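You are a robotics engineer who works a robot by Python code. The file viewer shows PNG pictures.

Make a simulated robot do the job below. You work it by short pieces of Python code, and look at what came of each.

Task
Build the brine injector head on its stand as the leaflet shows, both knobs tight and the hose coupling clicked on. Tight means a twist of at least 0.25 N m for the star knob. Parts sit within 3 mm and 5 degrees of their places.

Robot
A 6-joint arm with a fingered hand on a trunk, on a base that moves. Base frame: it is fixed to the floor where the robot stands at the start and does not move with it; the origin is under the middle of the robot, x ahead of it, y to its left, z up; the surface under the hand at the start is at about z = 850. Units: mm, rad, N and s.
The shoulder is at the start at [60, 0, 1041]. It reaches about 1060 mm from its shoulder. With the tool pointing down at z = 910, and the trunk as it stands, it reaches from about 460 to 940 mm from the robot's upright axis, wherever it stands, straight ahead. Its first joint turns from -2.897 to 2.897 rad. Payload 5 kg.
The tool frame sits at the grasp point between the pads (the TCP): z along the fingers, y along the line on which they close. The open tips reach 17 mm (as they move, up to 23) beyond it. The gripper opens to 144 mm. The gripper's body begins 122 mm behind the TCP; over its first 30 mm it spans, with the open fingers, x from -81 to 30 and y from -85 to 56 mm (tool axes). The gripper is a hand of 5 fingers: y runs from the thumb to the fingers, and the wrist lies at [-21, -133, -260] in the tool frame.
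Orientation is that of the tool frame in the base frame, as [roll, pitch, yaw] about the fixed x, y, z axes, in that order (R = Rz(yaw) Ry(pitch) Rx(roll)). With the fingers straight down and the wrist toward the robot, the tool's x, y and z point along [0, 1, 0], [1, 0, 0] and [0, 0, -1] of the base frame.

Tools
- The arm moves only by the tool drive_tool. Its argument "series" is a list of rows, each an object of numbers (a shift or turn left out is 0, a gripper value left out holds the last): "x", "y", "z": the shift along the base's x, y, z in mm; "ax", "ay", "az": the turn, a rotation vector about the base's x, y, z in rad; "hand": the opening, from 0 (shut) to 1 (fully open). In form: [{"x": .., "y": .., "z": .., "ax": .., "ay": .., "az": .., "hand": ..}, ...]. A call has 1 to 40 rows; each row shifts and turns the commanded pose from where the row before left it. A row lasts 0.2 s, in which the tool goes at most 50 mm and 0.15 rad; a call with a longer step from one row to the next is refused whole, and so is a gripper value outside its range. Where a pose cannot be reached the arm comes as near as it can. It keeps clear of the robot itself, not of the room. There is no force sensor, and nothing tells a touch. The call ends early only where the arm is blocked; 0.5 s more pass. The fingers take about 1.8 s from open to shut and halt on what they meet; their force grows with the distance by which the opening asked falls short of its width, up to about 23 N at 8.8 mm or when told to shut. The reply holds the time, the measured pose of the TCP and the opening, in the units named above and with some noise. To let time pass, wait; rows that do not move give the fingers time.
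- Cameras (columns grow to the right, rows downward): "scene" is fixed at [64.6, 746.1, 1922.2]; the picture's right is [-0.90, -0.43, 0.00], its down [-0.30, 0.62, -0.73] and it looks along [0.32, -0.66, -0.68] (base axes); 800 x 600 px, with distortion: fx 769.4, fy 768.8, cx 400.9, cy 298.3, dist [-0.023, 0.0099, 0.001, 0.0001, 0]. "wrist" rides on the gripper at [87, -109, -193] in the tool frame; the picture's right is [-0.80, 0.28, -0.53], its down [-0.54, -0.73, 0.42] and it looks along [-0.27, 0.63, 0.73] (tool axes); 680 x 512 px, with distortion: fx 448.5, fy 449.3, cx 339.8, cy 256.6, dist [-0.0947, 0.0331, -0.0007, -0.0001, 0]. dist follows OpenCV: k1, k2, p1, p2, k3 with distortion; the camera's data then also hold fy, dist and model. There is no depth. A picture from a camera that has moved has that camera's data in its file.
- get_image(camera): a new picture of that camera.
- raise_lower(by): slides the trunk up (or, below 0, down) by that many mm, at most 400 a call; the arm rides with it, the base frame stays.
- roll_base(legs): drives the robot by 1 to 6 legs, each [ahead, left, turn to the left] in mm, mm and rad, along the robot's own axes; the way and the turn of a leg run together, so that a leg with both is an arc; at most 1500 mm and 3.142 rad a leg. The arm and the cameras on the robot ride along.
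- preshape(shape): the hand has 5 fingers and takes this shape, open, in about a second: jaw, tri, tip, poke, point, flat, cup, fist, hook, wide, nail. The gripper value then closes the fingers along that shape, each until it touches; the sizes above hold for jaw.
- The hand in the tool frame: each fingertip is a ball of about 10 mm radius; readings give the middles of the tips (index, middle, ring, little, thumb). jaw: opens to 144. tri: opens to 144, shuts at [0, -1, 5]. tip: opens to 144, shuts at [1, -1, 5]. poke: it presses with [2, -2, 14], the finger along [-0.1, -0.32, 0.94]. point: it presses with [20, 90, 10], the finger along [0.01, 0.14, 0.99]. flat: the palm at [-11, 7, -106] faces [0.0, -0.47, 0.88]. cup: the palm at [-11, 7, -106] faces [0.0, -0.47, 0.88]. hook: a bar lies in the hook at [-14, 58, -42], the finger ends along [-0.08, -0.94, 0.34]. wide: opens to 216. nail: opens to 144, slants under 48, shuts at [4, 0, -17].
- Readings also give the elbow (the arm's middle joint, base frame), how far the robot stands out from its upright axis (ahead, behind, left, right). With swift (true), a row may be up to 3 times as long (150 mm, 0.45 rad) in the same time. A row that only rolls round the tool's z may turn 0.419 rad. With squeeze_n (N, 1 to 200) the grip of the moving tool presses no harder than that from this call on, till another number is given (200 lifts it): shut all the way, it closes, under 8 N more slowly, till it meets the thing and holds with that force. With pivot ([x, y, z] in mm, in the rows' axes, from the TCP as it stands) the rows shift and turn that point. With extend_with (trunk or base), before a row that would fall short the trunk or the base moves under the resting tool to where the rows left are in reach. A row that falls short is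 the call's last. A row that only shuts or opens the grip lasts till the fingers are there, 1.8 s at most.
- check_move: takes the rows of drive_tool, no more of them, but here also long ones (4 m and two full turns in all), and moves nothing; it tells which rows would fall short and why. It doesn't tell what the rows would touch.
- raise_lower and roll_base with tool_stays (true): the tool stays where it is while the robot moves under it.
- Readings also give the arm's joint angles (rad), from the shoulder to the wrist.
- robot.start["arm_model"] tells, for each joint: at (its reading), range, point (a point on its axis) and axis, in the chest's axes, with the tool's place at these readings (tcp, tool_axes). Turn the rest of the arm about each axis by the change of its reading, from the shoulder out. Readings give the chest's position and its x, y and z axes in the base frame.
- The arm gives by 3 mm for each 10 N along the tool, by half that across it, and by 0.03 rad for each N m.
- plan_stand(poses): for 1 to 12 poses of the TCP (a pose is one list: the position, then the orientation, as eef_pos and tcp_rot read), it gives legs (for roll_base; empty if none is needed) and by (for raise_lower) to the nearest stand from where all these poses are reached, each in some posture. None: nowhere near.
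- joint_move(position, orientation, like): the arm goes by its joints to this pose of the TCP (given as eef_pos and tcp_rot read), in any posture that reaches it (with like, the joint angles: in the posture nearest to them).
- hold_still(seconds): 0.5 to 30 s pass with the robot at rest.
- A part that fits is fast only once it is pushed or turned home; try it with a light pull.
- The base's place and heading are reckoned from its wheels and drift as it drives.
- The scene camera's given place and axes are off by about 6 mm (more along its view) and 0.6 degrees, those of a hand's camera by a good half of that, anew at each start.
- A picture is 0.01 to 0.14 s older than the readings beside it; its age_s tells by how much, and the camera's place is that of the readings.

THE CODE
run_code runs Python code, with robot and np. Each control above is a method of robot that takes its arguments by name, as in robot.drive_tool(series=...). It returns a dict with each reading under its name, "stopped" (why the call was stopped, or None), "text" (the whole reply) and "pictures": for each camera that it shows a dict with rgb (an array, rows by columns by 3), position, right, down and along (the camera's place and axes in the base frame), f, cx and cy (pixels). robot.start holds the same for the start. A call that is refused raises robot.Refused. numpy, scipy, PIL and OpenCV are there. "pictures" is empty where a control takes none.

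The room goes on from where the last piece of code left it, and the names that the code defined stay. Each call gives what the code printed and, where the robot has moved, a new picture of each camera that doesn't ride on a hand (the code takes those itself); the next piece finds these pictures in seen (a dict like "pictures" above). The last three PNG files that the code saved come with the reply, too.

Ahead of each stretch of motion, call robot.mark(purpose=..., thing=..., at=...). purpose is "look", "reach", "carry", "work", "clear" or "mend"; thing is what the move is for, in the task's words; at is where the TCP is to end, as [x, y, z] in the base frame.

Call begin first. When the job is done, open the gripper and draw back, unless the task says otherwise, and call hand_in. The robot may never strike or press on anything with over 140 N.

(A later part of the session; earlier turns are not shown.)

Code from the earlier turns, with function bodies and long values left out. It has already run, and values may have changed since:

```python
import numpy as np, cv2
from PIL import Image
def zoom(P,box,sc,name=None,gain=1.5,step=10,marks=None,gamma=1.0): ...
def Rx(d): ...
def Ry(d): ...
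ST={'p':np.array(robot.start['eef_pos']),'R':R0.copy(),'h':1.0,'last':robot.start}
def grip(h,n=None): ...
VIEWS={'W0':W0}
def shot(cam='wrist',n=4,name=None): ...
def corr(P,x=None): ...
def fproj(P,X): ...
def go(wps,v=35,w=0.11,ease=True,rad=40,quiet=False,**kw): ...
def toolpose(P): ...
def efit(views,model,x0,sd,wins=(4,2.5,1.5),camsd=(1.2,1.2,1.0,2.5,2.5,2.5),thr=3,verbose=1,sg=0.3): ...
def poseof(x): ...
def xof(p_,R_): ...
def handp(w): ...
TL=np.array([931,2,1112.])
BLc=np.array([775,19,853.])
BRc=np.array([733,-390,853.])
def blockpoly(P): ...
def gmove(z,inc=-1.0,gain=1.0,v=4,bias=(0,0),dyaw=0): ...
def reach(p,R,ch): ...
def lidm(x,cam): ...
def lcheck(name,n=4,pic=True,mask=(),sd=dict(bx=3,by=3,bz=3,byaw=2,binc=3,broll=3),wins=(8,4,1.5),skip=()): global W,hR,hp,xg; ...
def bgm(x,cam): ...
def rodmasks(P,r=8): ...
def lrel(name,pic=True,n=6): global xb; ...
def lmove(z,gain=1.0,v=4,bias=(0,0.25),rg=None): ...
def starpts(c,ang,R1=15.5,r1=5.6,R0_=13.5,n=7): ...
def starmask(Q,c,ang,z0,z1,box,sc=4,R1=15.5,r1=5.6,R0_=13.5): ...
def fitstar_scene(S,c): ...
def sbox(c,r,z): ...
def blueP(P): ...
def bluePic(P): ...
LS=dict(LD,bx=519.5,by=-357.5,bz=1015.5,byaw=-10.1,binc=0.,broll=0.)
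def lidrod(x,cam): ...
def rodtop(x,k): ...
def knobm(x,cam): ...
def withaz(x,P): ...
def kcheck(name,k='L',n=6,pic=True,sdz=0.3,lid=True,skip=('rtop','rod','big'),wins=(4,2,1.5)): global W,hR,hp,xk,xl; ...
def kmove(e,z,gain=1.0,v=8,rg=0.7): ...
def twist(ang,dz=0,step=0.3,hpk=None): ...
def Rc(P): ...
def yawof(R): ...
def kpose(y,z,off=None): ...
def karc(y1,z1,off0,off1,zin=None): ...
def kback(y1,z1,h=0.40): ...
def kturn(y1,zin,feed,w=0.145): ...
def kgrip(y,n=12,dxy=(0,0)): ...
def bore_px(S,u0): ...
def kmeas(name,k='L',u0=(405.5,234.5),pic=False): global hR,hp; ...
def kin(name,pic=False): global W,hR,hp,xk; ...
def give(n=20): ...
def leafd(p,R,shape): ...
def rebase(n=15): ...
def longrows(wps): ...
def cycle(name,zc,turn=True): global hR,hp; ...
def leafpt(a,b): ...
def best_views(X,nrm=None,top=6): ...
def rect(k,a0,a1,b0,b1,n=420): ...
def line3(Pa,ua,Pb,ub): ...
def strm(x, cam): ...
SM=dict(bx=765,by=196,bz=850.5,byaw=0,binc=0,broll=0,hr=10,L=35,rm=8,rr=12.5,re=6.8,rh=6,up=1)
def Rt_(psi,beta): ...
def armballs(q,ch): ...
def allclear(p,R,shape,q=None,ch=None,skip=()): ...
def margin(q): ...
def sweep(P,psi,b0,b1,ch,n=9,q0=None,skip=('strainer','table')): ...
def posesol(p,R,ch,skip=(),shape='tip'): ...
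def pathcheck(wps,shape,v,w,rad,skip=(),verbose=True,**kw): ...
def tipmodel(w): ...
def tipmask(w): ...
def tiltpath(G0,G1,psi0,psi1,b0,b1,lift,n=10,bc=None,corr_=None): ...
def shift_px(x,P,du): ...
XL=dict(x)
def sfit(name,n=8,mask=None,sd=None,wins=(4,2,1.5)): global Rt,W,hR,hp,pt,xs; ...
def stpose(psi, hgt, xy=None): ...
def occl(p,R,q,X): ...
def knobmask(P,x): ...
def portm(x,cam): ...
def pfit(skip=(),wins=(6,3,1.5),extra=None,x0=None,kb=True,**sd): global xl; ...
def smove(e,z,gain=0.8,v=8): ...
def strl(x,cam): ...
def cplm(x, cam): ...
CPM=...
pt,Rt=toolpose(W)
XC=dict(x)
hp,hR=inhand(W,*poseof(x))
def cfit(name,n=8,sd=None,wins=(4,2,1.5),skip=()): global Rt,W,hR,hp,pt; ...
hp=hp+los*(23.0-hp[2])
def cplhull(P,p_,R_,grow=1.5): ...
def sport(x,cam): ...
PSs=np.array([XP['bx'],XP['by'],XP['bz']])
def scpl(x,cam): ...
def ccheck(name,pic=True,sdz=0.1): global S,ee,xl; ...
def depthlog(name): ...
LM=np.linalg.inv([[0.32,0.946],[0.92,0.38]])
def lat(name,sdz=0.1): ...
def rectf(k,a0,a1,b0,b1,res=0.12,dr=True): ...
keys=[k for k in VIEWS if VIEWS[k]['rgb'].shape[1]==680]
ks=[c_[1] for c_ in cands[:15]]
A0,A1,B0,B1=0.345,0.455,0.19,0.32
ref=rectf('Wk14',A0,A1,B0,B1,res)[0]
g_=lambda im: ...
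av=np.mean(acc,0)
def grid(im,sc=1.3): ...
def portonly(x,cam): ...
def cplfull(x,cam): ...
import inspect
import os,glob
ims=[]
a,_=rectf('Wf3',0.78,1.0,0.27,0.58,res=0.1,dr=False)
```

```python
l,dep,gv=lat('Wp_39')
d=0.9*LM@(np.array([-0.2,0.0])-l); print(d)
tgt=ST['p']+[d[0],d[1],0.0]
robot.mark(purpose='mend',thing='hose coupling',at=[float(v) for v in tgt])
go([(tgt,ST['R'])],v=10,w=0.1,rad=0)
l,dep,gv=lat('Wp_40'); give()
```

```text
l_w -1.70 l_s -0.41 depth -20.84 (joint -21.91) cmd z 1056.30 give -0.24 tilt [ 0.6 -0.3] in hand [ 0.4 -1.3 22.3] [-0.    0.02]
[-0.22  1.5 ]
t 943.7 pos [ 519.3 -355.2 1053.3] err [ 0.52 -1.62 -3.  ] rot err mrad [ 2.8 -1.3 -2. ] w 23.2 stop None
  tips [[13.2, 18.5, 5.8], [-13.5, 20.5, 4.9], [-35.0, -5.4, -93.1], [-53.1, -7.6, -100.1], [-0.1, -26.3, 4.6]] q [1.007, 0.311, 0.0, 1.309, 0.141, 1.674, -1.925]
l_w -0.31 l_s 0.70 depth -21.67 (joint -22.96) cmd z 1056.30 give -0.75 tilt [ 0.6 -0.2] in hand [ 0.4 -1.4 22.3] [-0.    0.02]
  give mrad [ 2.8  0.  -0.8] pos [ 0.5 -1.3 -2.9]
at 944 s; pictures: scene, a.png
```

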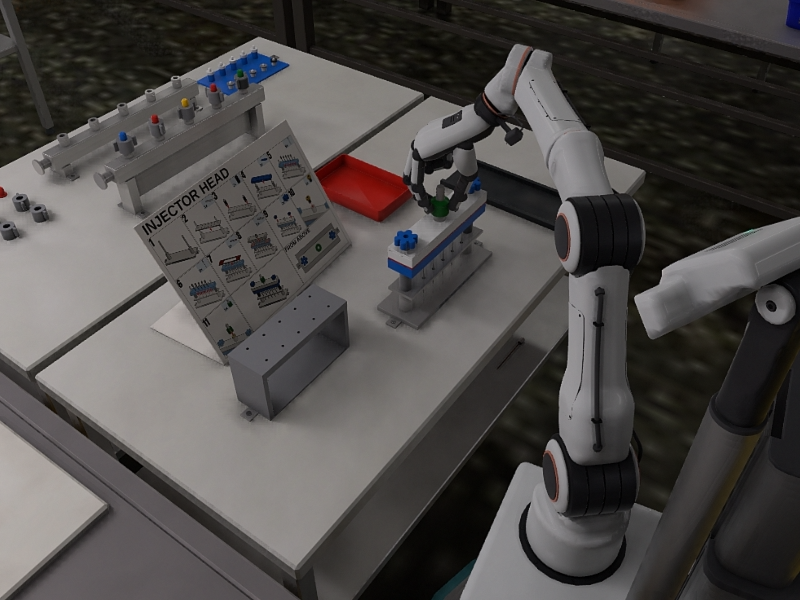

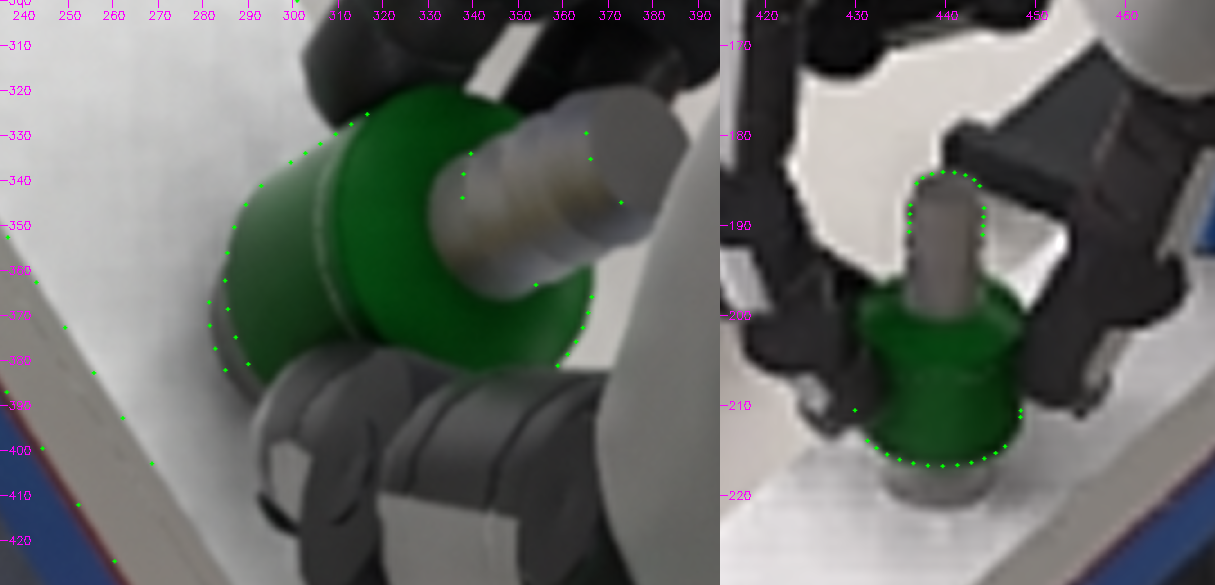

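```python
d=0.7*LM@(np.array([-0.2,0.0])-l); print(d)
p1=ST['p']+[d[0],d[1],-0.5]; p2=p1+[0,0,-10.0]
robot.mark(purpose='work',thing='hose coupling',at=[float(v) for v in p2])
go([(p1,ST['R']),(p2,ST['R'])],v=10,w=0.1,rad=0)
l,dep,gv=lat('Wp_41',sdz=0.5); give()
```

```text
[-0.66  0.3 ]
t 944.3 pos [ 520.1 -354.5 1051.5] err [ 1.98 -1.22  5.7 ] rot err mrad [ 0.4 -6.5 -1. ] w 23.5 stop None
  tips [[13.2, 18.5, 5.8], [-13.5, 20.5, 4.9], [-35.0, -5.4, -93.1], [-53.1, -7.6, -100.1], [-0.1, -26.3, 4.6]] q [1.009, 0.305, 0.0, 1.323, 0.152, 1.658, -1.93]
l_w -0.59 l_s -0.03 depth -22.76 (joint -23.70) cmd z 1045.80 give 8.27 tilt [-0.3  0.4] in hand [-0.1 -1.  22. ] [0.01 0.01]
  give mrad [ 0.1 -6.7 -0.7] pos [ 0.  -2.5  6.2]
at 944 s; pictures: scene, a.png
```

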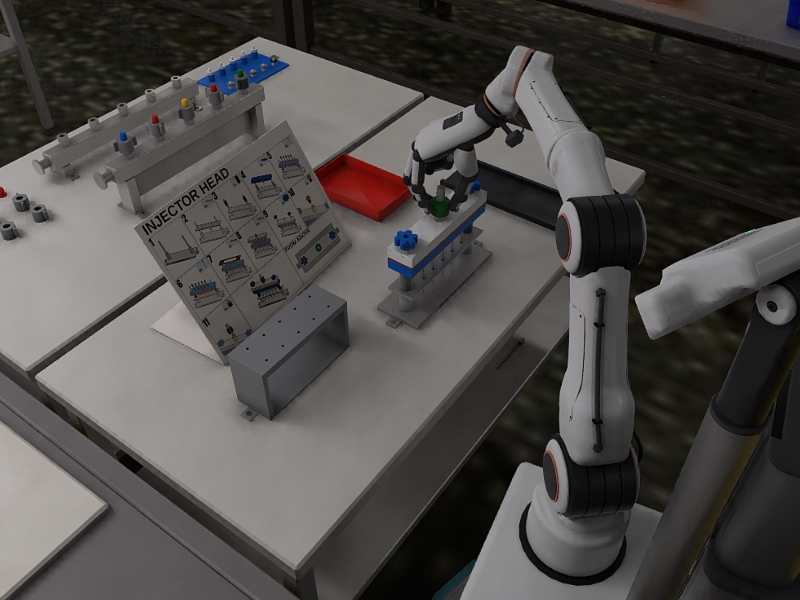

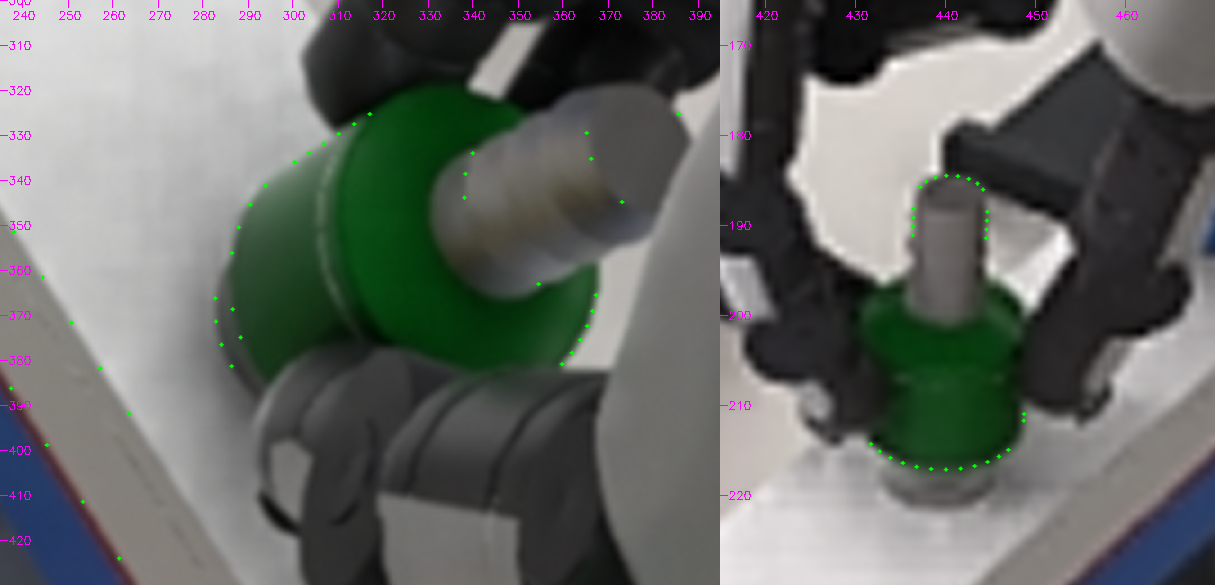

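```python
p1=ST['p'].copy(); p1[2]=1057.6
robot.mark(purpose='work',thing='hose coupling',at=[float(v) for v in p1])
go([(p1,ST['R'])],v=10,w=0.1,rad=0)
l,dep,gv=lat('Wp_42',sdz=0.5); give(); print('free line',ST['p'][2]-1077.95)
```

```text
t 945.1 pos [ 518.4 -354.9 1055.8] err [ 0.28 -1.62 -1.8 ] rot err mrad [ 4.3  0.3 -1.1] w 23.5 stop None
  tips [[13.2, 18.5, 5.8], [-12.3, 21.0, 6.0], [-35.0, -5.4, -93.1], [-53.1, -7.6, -100.1], [-0.1, -26.3, 4.6]] q [1.009, 0.309, 0.0, 1.307, 0.14, 1.679, -1.927]
l_w -0.81 l_s -0.29 depth -19.96 (joint -21.38) cmd z 1057.60 give -0.87 tilt [ 0.7 -0.1] in hand [ 0.4 -1.4 22.1] [-0.    0.02]
  give mrad [4.8 1.  0.8] pos [-1.2 -0.9 -3. ]
free line -20.350000000000136
at 945 s; pictures: scene, a.png
```

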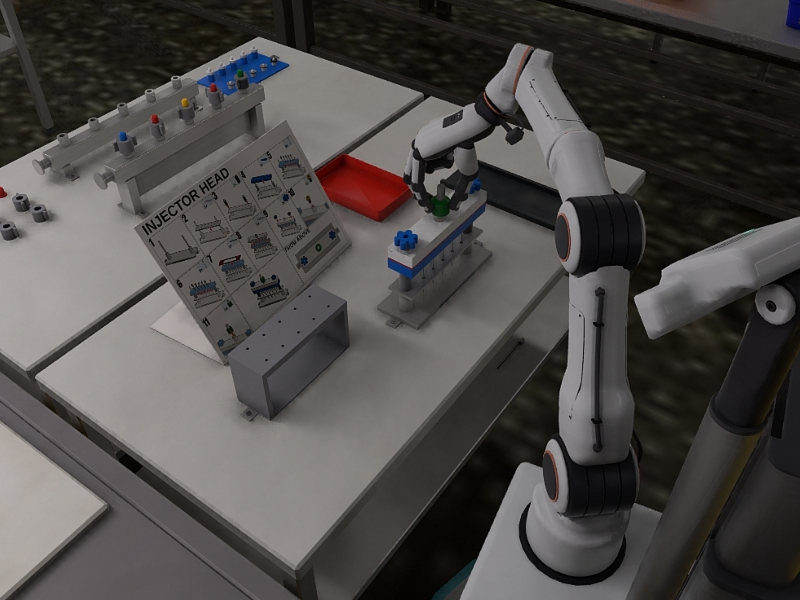

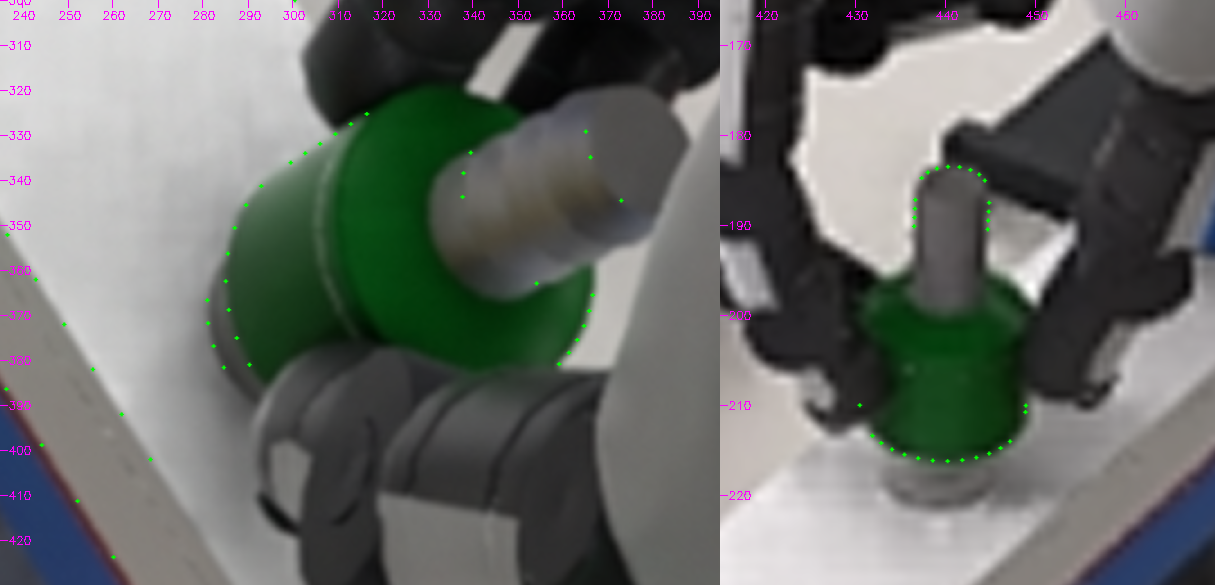

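```python
p1=ST['p']+[0,0,2.0]
go([(p1,ST['R'])],v=10,w=0.1,rad=0)
l,dep,gv=lat('Wp_43',sdz=0.5); give(); print('free line',ST['p'][2]-1077.95)
```

```text
t 945.6 pos [ 519.  -354.9 1057. ] err [ 0.88 -1.62 -2.6 ] rot err mrad [ 2.2 -2.6 -0. ] w 23.2 stop None
  tips [[13.2, 18.5, 5.8], [-12.3, 21.0, 6.0], [-35.0, -5.4, -93.1], [-53.1, -7.6, -100.1], [-0.1, -26.3, 4.6]] q [1.011, 0.307, 0.0, 1.306, 0.138, 1.682, -1.929]
l_w -0.63 l_s -0.44 depth -18.43 (joint -19.55) cmd z 1059.60 give -1.24 tilt [0.3 0.2] in hand [ 0.1 -1.2 22.2] [0.   0.01]
  give mrad [ 4.1 -0.5  1.8] pos [-1.2 -0.4 -3.3]
free line -18.350000000000136
at 946 s; pictures: scene, a.png
```

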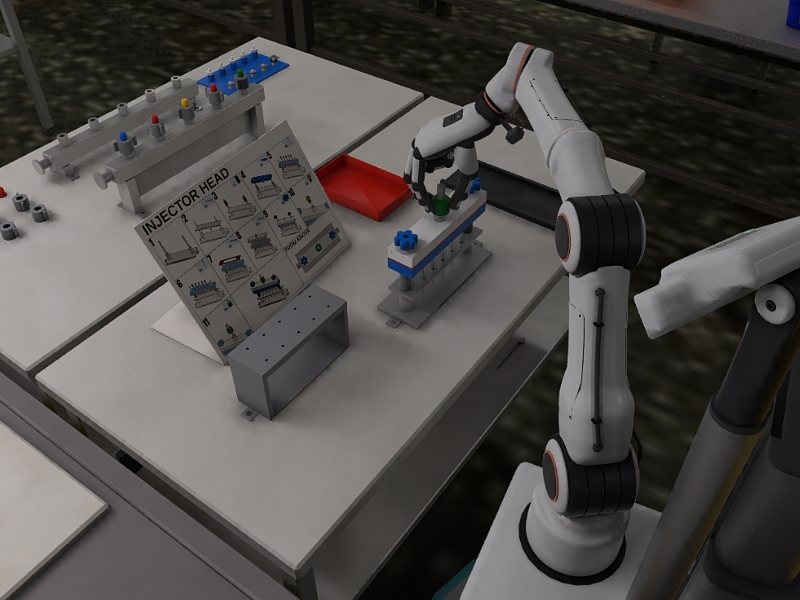

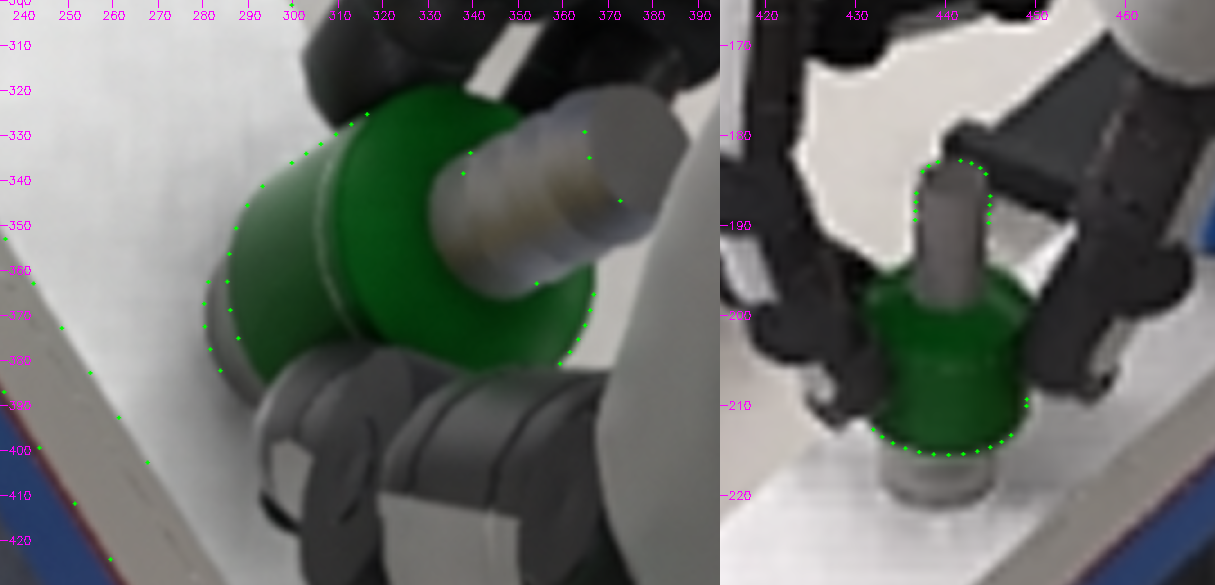

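```python
Pprev=ST['p'].copy()
p1=ST['p']+[-1.3,2.8,0]
robot.mark(purpose='mend',thing='hose coupling',at=[float(v) for v in p1])
go([(p1,ST['R'])],v=10,w=0.1,rad=0)
l,dep,gv=lat('Wp_44',sdz=0.3); give(); print('xy',(LM@l).round(2),'free line',ST['p'][2]-1077.95)
```

```text
t 946.0 pos [ 518.3 -353.3 1056.5] err [ 1.48 -2.82 -3.1 ] rot err mrad [ 0.9 -2.  -0. ] w 23.8 stop None
  tips [[11.3, 18.8, 6.6], [-14.0, 21.8, 4.3], [-35.0, -5.4, -93.1], [-53.1, -7.6, -100.1], [-0.1, -26.3, 4.6]] q [1.009, 0.302, 0.0, 1.314, 0.14, 1.677, -1.929]
l_w -0.70 l_s -0.44 depth -18.21 (joint -19.81) cmd z 1059.60 give -0.58 tilt [-0.1  1.1] in hand [-1.  -1.2 22.3] [0.02 0.01]
  give mrad [0.7 0.2 0. ] pos [ 0.5 -3.7 -2.7]
xy [-0.21 -0.67] free line -18.350000000000136
at 946 s; pictures: scene, a.png
```

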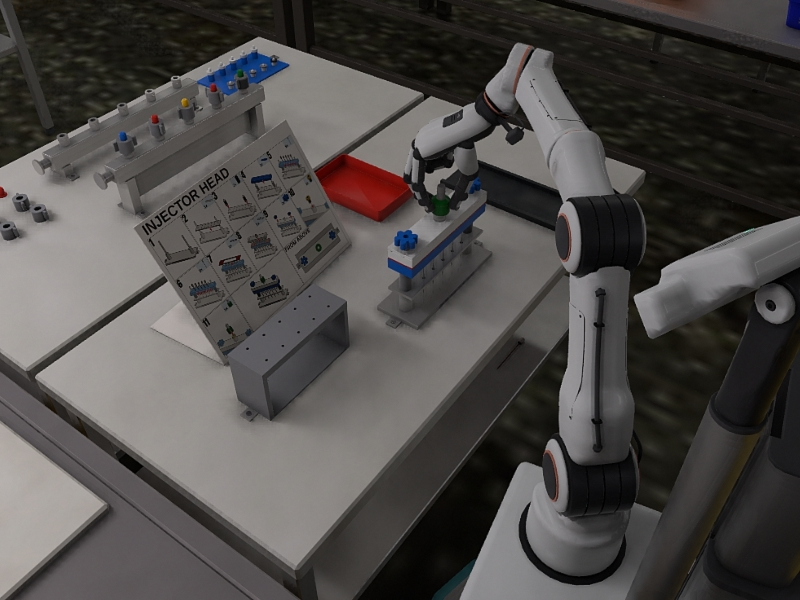

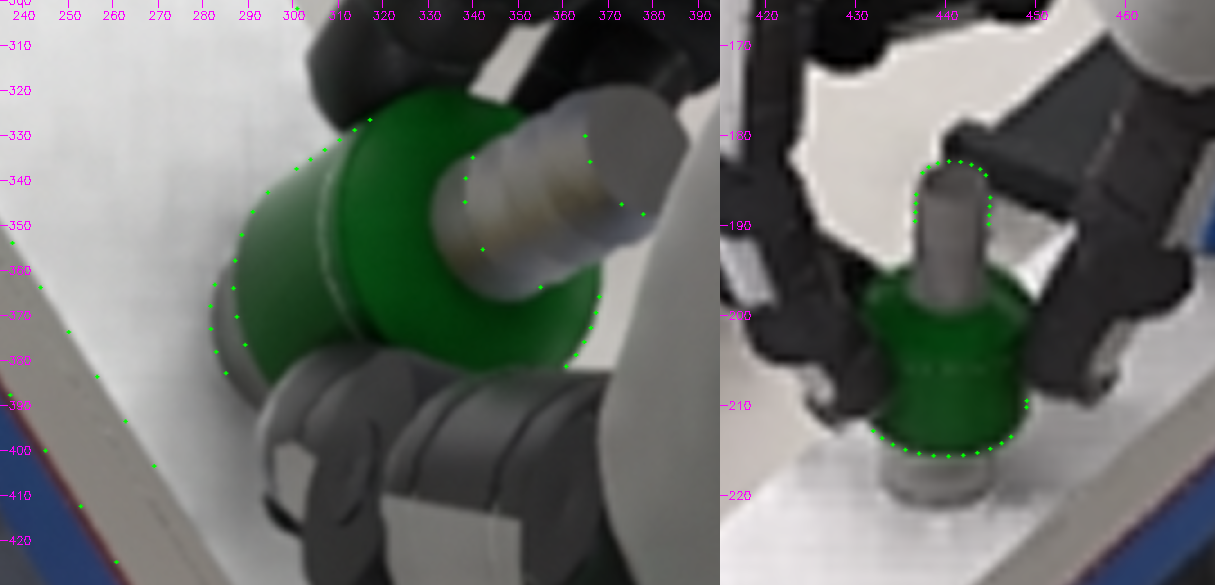

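```python
def relat(name,hp0,hR0):
    g0=dict(globals()); 
    Wv=VIEWS[name]; Sv=VIEWS[name+'s']; pt_,Rt_l=toolpose(Wv)
    def pose(x):
        R_=hR0@Rx(x['a'])@Ry(x['b']); return hp0+hR0@[0,0,19]+np.array([x['dx'],x['dy'],x['dz']])-R_@[0,0,19],R_
    def mdl(x,cam):
        p_,R_=pose(x); return cplm(dict(XC,**xof(pt_+Rt_l@p_,Rt_l@R_)),cam)
    x,o=efit([dict(P=Wv,fix=True,mask=CPM,skip=())],mdl,dict(a=0,b=0,dx=0,dy=0,dz=0),dict(a=2,b=2,dx=1,dy=1,dz=0.3),wins=(4,2,1.5),verbose=0)
    hp_,hR_=pose(x); foot=pt_+Rt_l@hp_; ax=Rt_l@hR_[:,2]
    x0=dict(LS,bx=520.0,by=-354.5); ms=[cplhull(Wv,foot,Rt_l@hR_),CPM[0],handp(24)]+knobmask(Wv,x0)
    xl_,o=efit([dict(P=Wv,fix=True,mask=ms,skip=('kb','big','pin','ptop'))],portm,x0,dict(bx=3,by=3,bz=0.8,byaw=.5,binc=.25,broll=.25),wins=(6,3,1.5),verbose=0)
    p_,R_=poseof(xl_); ew=foot-(p_+R_@[0,0,37.4]); g=PSs+[0,0,37.4]+ew
    xs_,os_=efit([dict(P=Sv,fix=True,mask=[])],scpl,dict(bx=g[0],by=g[1],bz=g[2]),dict(bx=3,by=3),wins=(2,1.5,1),verbose=0); es=np.array([xs_['bx'],xs_['by'],xs_['bz']])-PSs-[0,0,37.4]
    l=np.array([ew[:2]@[0.32,0.946],es[:2]@[0.92,0.38]])
    return l,ew,es,np.degrees(ax[:2]),hp_
RL_={}
for i in range(6,45):
    nm_='Wp_%d'%i
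    try:
        l_,ew_,es_,tl_,h_=relat(nm_,np.array([0.4,-1.3,22.5]),Rx(180)@np.eye(3) if False else hR)
    except Exception as e: print(i,'err',e); continue
    RL_[i]=(l_,ew_,es_,tl_)
    e_=LM@l_
    print(i,'z %.1f'%ew_[2],'l',l_.round(2),'xy',e_.round(2),'off %.2f'%np.linalg.norm(e_-[0.6,-1.25]),'tilt',tl_.round(1),'hp',h_.round(1))
```

```text
6 z 23.9 l [-1.24 -0.38] xy [ 0.15 -1.36] off 0.47 tilt [0.  0.1] hp [ 0.6 -1.3 22.7]
7 z 5.1 l [2.28 3.34] xy [3.06 1.38] off 3.60 tilt [0.2 0.2] hp [ 0.6 -1.2 22.7]
8 z 3.7 l [-0.77  0.48] xy [ 1.   -1.15] off 0.41 tilt [0.8 0.2] hp [ 0.3 -1.6 22.7]
9 z -3.1 l [-0.8   1.26] xy [ 1.99 -1.51] off 1.42 tilt [0.6 0.1] hp [ 0.2 -1.3 22.8]
10 z -11.7 l [-0.55  0.88] xy [ 1.39 -1.06] off 0.82 tilt [0.5 0.1] hp [ 0.2 -1.3 22.8]
11 z -21.7 l [-1.14  0.26] xy [ 0.9  -1.51] off 0.39 tilt [0.3 0.5] hp [ 0.1 -1.5 22.7]
12 z -22.1 l [-1.12  0.33] xy [ 0.98 -1.51] off 0.46 tilt [0.1 0.4] hp [ 0.1 -1.4 22.6]
13 z -22.5 l [-1.03  0.15] xy [ 0.71 -1.33] off 0.14 tilt [-0.1  0.3] hp [-0.2 -1.2 22.6]
14 z -19.8 l [-1.62 -0.33] xy [ 0.4  -1.85] off 0.63 tilt [0.7 0.1] hp [ 0.2 -1.5 22.7]
15 z -16.7 l [-0.81  1.28] xy [ 2.02 -1.54] off 1.45 tilt [0.7 0.2] hp [ 0.1 -1.4 22.7]
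16 z 5.3 l [-1.15 -0.66] xy [-0.25 -1.13] off 0.86 tilt [1.  0.3] hp [ 0.3 -1.8 22.7]
17 z 4.2 l [0.4  0.78] xy [0.79 0.16] off 1.42 tilt [ 0.7 -0.1] hp [ 0.6 -1.7 22.7]
18 z -0.1 l [1.09 1.3 ] xy [1.09 0.79] off 2.09 tilt [-0.1  1.1] hp [ 0.2 -1.4 22.7]
19 z -0.4 l [-0.57  0.23] xy [ 0.58 -0.8 ] off 0.45 tilt [-0.3  1.2] hp [ 0.2 -1.3 22.7]
20 z -1.0 l [-1.16  0.99] xy [ 1.84 -1.84] off 1.38 tilt [-0.7  2.4] hp [-0.3 -1.3 22.8]
21 z 16.6 l [-0.   0.4] xy [ 0.5  -0.17] off 1.08 tilt [-0.1 -0. ] hp [ 0.7 -1.2 22.8]
22 z 2.1 l [-1.26  0.87] xy [ 1.73 -1.92] off 1.31 tilt [ 0.2 -0.1] hp [ 0.7 -1.3 22.8]
23 z -4.0 l [-2.   -0.43] xy [ 0.48 -2.28] off 1.04 tilt [ 0.1 -0. ] hp [ 0.7 -1.3 22.8]
24 z -12.9 l [-0.73  0.85] xy [ 1.44 -1.26] off 0.84 tilt [ 0.2 -0.1] hp [ 0.7 -1.3 22.8]
25 z -18.2 l [-0.39  0.87] xy [ 1.3  -0.86] off 0.81 tilt [0.2 0.1] hp [ 0.7 -1.3 22.7]
26 z -19.4 l [-1.14  0.  ] xy [ 0.58 -1.4 ] off 0.15 tilt [0.3 0.1] hp [ 0.7 -1.4 22.8]
27 z -20.3 l [-1.19  0.07] xy [ 0.69 -1.5 ] off 0.26 tilt [ 0.3 -0. ] hp [ 0.7 -1.4 22.7]
28 z -22.0 l [-1.5  0.5] xy [ 1.39 -2.06] off 1.13 tilt [0.1 0.1] hp [ 0.7 -1.3 22.7]
29 z -22.2 l [-1.44  0.47] xy [ 1.33 -1.97] off 1.02 tilt [-0.1  0.3] hp [ 0.5 -1.2 22.7]
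30 z -22.2 l [-1.52  0.23] xy [ 1.06 -1.97] off 0.85 tilt [0.  0.3] hp [ 0.5 -1.2 22.6]
31 z -22.6 l [-1.49  0.14] xy [ 0.93 -1.89] off 0.72 tilt [-0.2  0.4] hp [ 0.3 -1.1 22.4]
32 z -23.0 l [-1.28  0.19] xy [ 0.89 -1.66] off 0.50 tilt [-0.2  0.2] hp [ 0.  -1.  22.3]
33 z -23.5 l [-1.4   0.12] xy [ 0.86 -1.77] off 0.58 tilt [-0.3  0.2] hp [-0.1 -0.8 22.2]
34 z -22.9 l [-1.53 -0.16] xy [ 0.57 -1.81] off 0.57 tilt [-0.1  0.2] hp [-0.  -1.1 22.4]
35 z -22.6 l [-1.56 -0.06] xy [ 0.72 -1.89] off 0.65 tilt [-0.   0.4] hp [-0.  -1.2 22.4]
36 z -22.1 l [-1.3   0.07] xy [ 0.75 -1.63] off 0.41 tilt [0.1 0.3] hp [ 0.1 -1.3 22.4]
37 z -21.9 l [-1.04  0.3 ] xy [ 0.9  -1.41] off 0.34 tilt [ 0.6 -0.1] hp [ 0.3 -1.3 22.4]
38 z -21.0 l [-1.71 -0.42] xy [ 0.34 -1.93] off 0.72 tilt [ 0.6 -0.3] hp [ 0.3 -1.2 22.5]
39 z -21.0 l [-1.69 -0.41] xy [ 0.35 -1.91] off 0.70 tilt [ 0.6 -0.3] hp [ 0.3 -1.2 22.5]
40 z -21.8 l [-0.3   0.71] xy [ 1.05 -0.67] off 0.73 tilt [ 0.7 -0.3] hp [ 0.3 -1.3 22.5]
41 z -23.0 l [-0.59 -0.04] xy [ 0.25 -0.7 ] off 0.65 tilt [-0.2  0.2] hp [-0.2 -0.9 22.3]
42 z -20.2 l [-0.84 -0.29] xy [ 0.06 -0.91] off 0.64 tilt [ 0.8 -0.2] hp [ 0.3 -1.3 22.4]
43 z -18.6 l [-0.63 -0.45] xy [-0.25 -0.59] off 1.08 tilt [0.4 0.1] hp [ 0.1 -1.1 22.4]
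44 z -18.4 l [-0.7  -0.45] xy [-0.22 -0.66] off 1.01 tilt [-0.  1.] hp [-1.  -1.2 22.5]
at 946 s; pictures: none, as the robot has not moved
```

```python
r1=[];r2=[]
for i in (17,18,19,20,21):
    r1.append(zoom(VIEWS['Wp_%d'%i],(250,335,325,425),4.2,gain=1.9)[:375,:312])
    r2.append(zoom(VIEWS['Wp_%ds'%i],(424,185,454,225),10.5,gain=1.9)[:415,:312])
Image.fromarray(np.vstack([np.hstack(r1),np.hstack(r2)])).save('a.png')
print(open('printed.txt').read()[-300:])
print(sorted(glob.glob('/workdir/runs/start0/*')))
```

```text
['/workdir/runs/start0/a.png', '/workdir/runs/start0/b.png', '/workdir/runs/start0/c.png', '/workdir/runs/start0/now.json', '/workdir/runs/start0/pics', '/workdir/runs/start0/printed.txt', '/workdir/runs/start0/s.png', '/workdir/runs/start0/w.png', '/workdir/runs/start0/w2.png']
at 946 s; pictures: a.png
```

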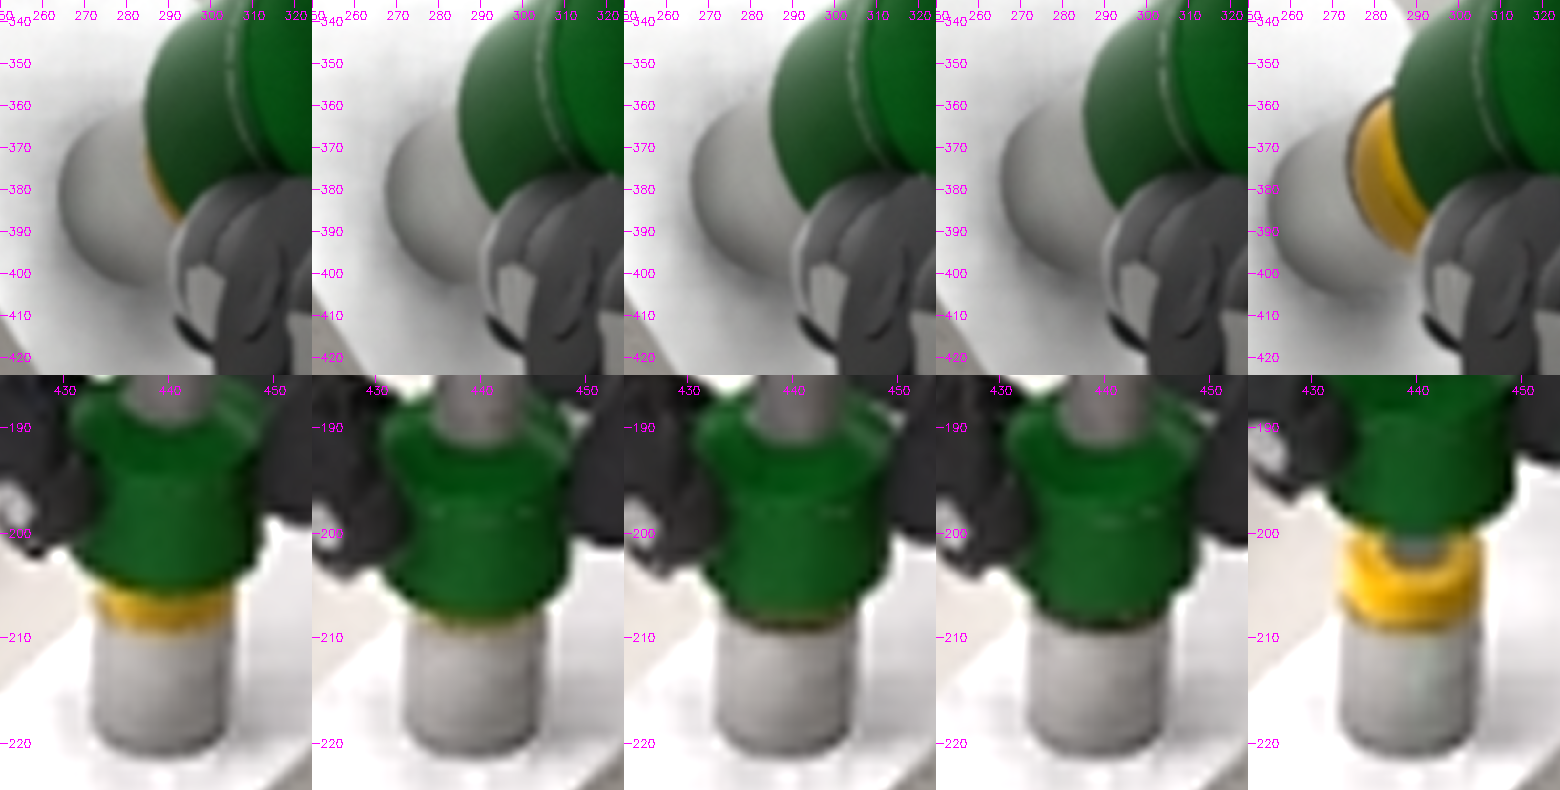

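```python
p1=Pprev+[1.1,-0.8,-1.0]; p2=p1.copy(); p2[2]=1054.6
robot.mark(purpose='mend',thing='hose coupling',at=[float(p2[0]),float(p2[1]),float(p2[2]+21.5)])
go([(p1,ST['R']),(p2,ST['R'])],v=15,w=0.1,rad=0)
l,dep,gv=lat('Wp_45',sdz=0.3); print('xy',(LM@l).round(2))
r=grip(0.25)
S=shot('scene',10,'Wp_46s'); W=shot('wrist',8,'Wp_46')
Image.fromarray(np.hstack([zoom(W,(235,290,405,430),4.2,gain=1.7)[:585],zoom(S,(410,165,470,230),9,gain=1.6)[:585]])).save('b.png')
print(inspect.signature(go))
```

```text
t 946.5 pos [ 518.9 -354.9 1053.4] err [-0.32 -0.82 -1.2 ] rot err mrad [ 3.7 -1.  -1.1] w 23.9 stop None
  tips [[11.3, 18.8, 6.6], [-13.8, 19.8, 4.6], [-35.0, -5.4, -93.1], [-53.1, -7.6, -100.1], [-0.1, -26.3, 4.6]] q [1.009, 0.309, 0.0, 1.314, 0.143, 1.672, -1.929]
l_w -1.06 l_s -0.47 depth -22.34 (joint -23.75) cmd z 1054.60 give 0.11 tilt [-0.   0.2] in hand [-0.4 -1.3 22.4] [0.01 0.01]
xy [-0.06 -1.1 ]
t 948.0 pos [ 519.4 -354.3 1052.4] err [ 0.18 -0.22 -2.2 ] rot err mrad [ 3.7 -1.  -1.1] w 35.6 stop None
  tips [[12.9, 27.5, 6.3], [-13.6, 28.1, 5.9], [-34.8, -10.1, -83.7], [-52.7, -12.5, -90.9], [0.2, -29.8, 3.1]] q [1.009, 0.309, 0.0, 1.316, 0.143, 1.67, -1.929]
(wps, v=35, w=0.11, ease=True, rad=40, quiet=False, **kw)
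at 948 s; pictures: scene, a.png, b.png
```

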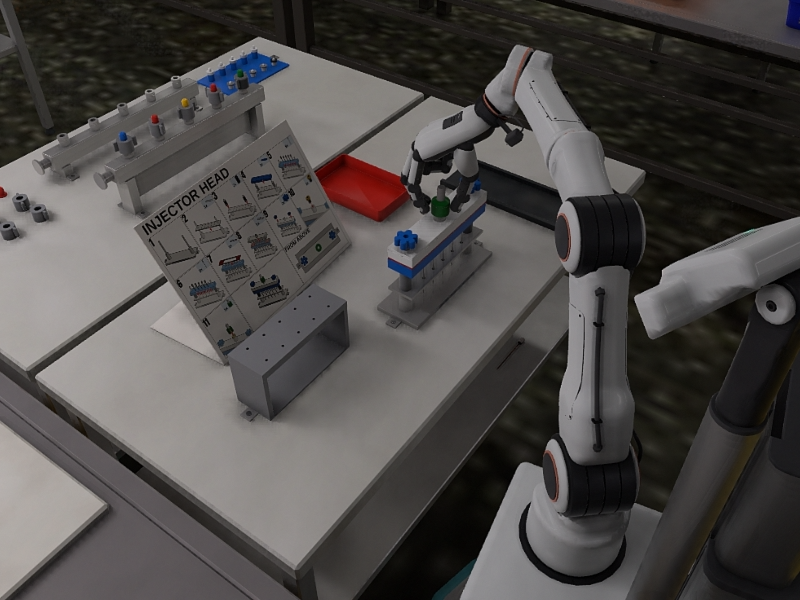

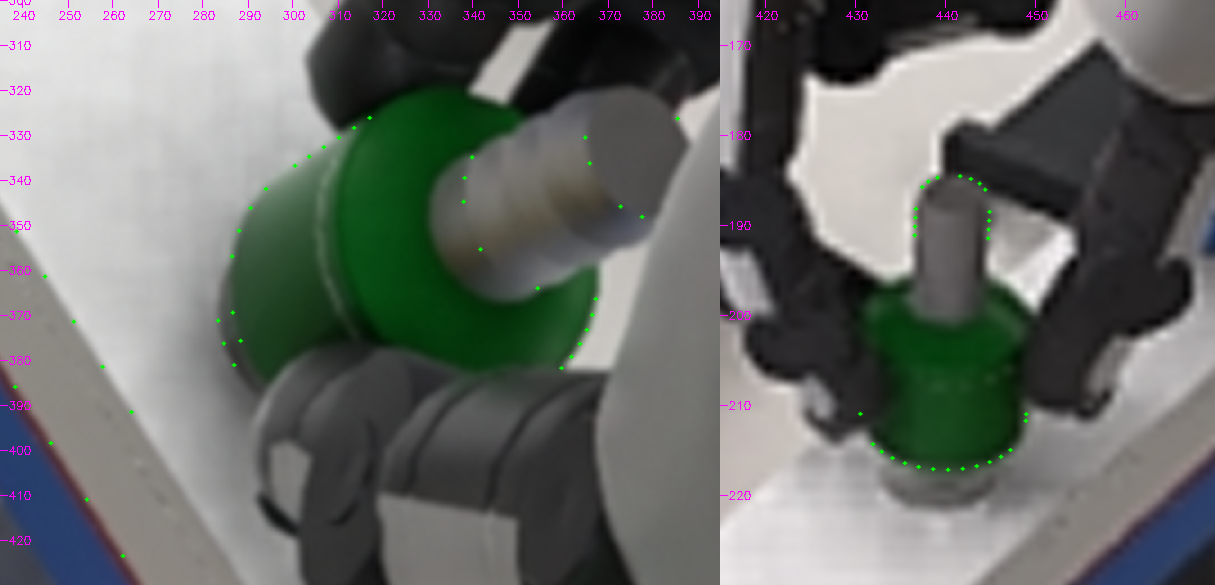

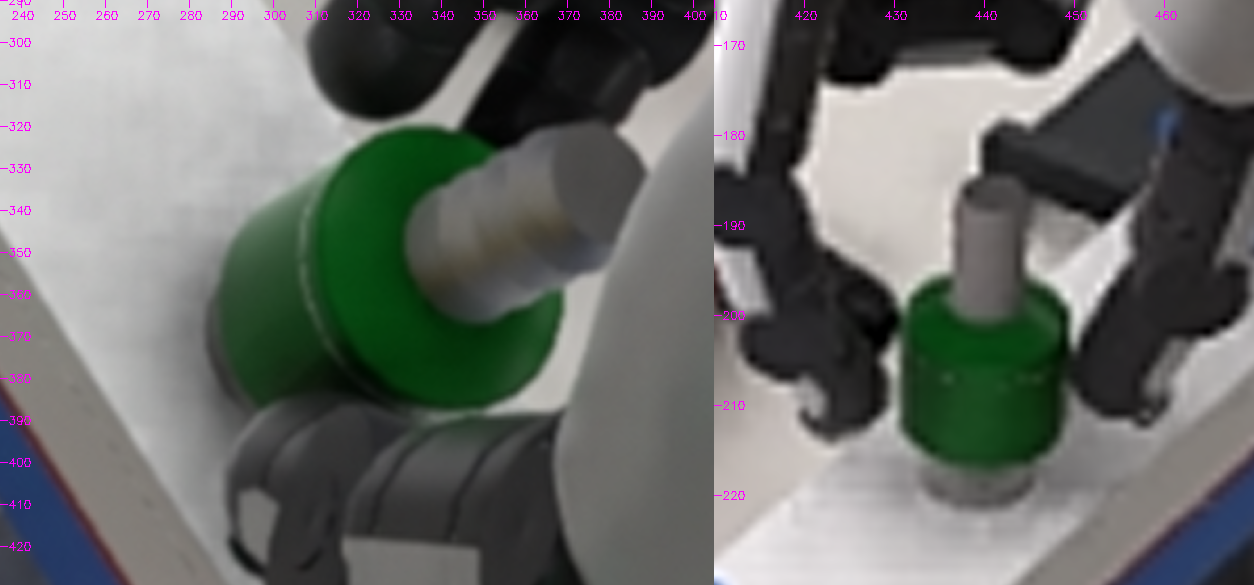

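```python
hp_body,hR_body=hp.copy(),hR.copy()
u_=cfit('Wp_46b',sd=dict(a=2,b=2,dx=1.5,dy=1.5,dz=0.6)); print(hp,(pt+Rt@hp).round(1),np.degrees((Rt@hR)[:2,2]).round(1))
d=ST['R']@np.array([hp[0]+0.3,hp[1]+2.0,0]); d[2]=0; print(d)
p1=ST['p']+[0,0,12]+0.7*d; p2=ST['p']+[0,0,22]+d
go([(p1,ST['R']),(p2,ST['R'])],v=20,w=0.1,rad=5)
r=grip(0.0,200)
S=shot('scene',10,'Wp_47s'); W=shot('wrist',8,'Wp_47')
Image.fromarray(np.hstack([zoom(W,(215,290,385,430),4.2,gain=1.7)[:585],zoom(S,(410,165,470,230),9,gain=1.6)[:585]])).save('b.png')
```

```text
foot in hand [-0.8 -1.4 22.3] axis [ 0.    0.02 -1.  ] n 28
[-0.82 -1.36 22.29] [ 516.6 -355.3 1029.3] [0.3 0.2]
[ 0.78 -0.27  0.  ]
t 948.8 pos [ 521.  -355.  1074.8] err [ 1.   -0.66 -1.8 ] rot err mrad [ 3.7 -1.  -1.1] w 35.4 stop None
  tips [[12.9, 27.5, 6.3], [-13.6, 28.1, 5.9], [-34.9, -10.3, -78.1], [-52.1, -11.8, -88.4], [0.2, -29.8, 3.1]] q [1.009, 0.318, 0.0, 1.25, 0.112, 1.73, -1.92]
t 950.3 pos [ 523.1 -354.9 1075.9] err [ 3.1  -0.56 -0.7 ] rot err mrad [ 3.6 -6.4  0.9] w 5.5 stop None
  tips [[12.5, 6.3, 5.7], [-12.4, 11.3, 7.6], [-34.9, -10.3, -78.1], [-52.1, -11.8, -88.4], [0.3, -21.1, 5.4]] q [1.009, 0.318, 0.0, 1.248, 0.117, 1.73, -1.92]
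at 950 s; pictures: scene, b.png
```

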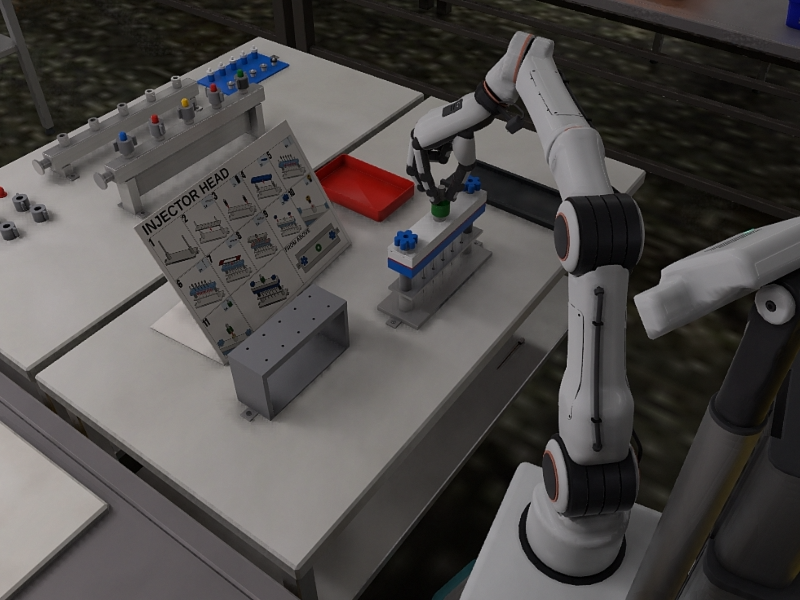

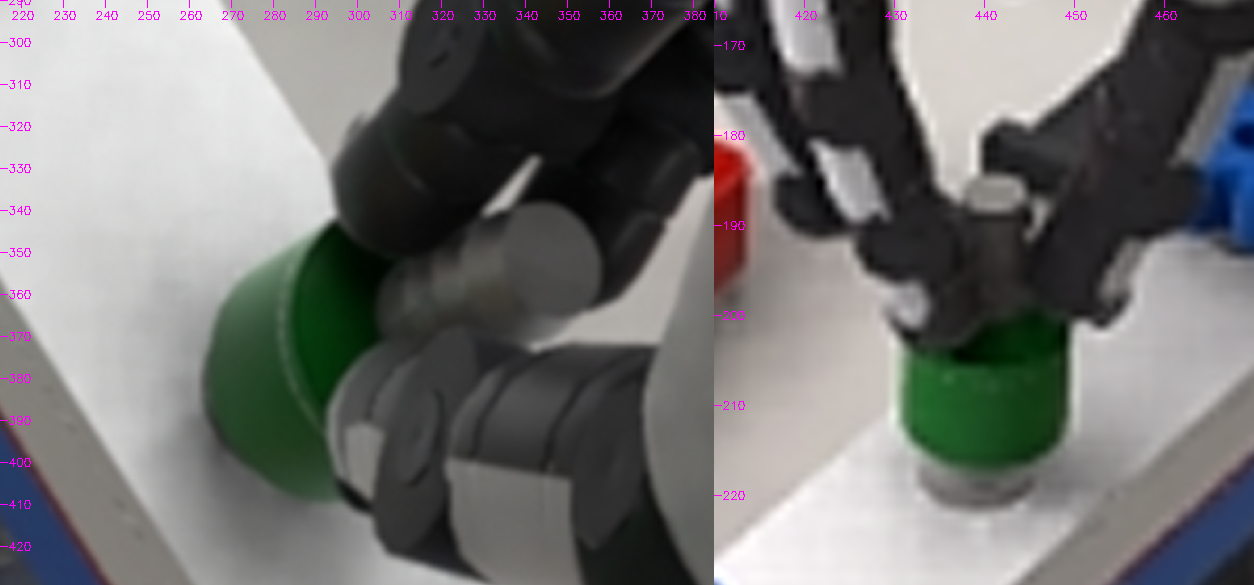

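```python
def skirt(P):
    im=P['fl'].astype(float); g=im[...,1]-0.5*(im[...,0]+im[...,2])
    col=im[:,438:442,0].mean(1)   # red channel: dark on green, bright on port
    out=[]
    a=col[213:215].mean(); seg=col[214:221]; b=seg.max(); rr=np.arange(214,221)
    i=np.argmax(seg>(a+b)/2); y=rr[i-1]+((a+b)/2-seg[i-1])/(seg[i]-seg[i-1])
    w=np.clip(g[208:213,425:455],0,None).mean(0); w=np.minimum(w,np.percentile(w,60)); x=(w*np.arange(425,455)).sum()/w.sum()
    return round(float(y),2),round(float(x),2)
for k_ in ['Wp_41s','Wp_42s','Wp_45s','Wp_46s','Wp_47s']: print(k_,skirt(VIEWS[k_]))
Z47=ST['p'][2]
p1=ST['p']+[2.0,0.2,-2.0]; p2=p1+[0,0,-19]
robot.mark(purpose='work',thing='hose coupling',at=[float(v) for v in p2])
go([(p1,ST['R']),(p2,ST['R'])],v=12,w=0.1,rad=0)
def look2(nm_):
    global S,W
    S=shot('scene',10,nm_+'s'); W=shot('wrist',8,nm_); print(nm_,'skirt row, col',skirt(S))
    Image.fromarray(np.hstack([zoom(W,(215,290,385,430),4.2,gain=1.7)[:585],zoom(S,(410,165,470,230),9,gain=1.6)[:585]])).save('b.png'); give()
look2('Wp_48')
```

```text
Wp_41s (217.26, 440.8)
Wp_42s (216.44, 440.82)
Wp_45s (217.25, 440.93)
Wp_46s (217.13, 439.67)
Wp_47s (217.22, 439.51)
t 951.6 pos [ 524.  -353.7 1073.6] err [ 2.    0.44 18.  ] rot err mrad [ -1.8 -17.9  -3. ] w 3.9 stop None
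  tips [[12.4, 4.2, 5.7], [-13.2, 8.3, 3.1], [-35.5, -8.1, -91.1], [-52.5, -7.7, -98.6], [-0.7, -18.8, 3.7]] q [1.005, 0.314, 0.0, 1.264, 0.136, 1.705, -1.918]
!! far from the aim: t: 951.6
eef_pos: [524.0, -353.7, 1073.6]
tcp_rot: [3.118, 0.008, 1.918]
width: 3.9
shape: tri
fingertips: [[12.4, 4.2, 5.7], [-13.2, 8.3, 3.1], [-35.5, -8.1, -91.1], [-52.5, -7.7, -98.6], [-0.7, -18.8, 3.7]]
joint angles: [1.005, 0.314, 0.0, 1.264, 0.136, 1.705, -1.918]
elbow: [175.5, -75.7, 1293.5 ... a turn about the tool's z of: [3.142, -0.698]
trunk travel left (down, up): [-376.0, 214.0]
robot x, y, heading: [32.0, 49.2, 0.009]
stands out: [553.0, 319.0, 319.0, 523.0]
chest position: [35.5, 45.4, 970.8]
chest axes: [[0.9999, 0.0114, 0.0011], [-0.0114, 0.9999, -0.0003], [-0.0011, 0.0003, 1.0]]
Wp_48 skirt row, col (216.57, 438.52)
  give mrad [ 1.9 -0.8  0.6] pos [-0.7 -0.4  0.7]
at 952 s; pictures: scene, b.png
```

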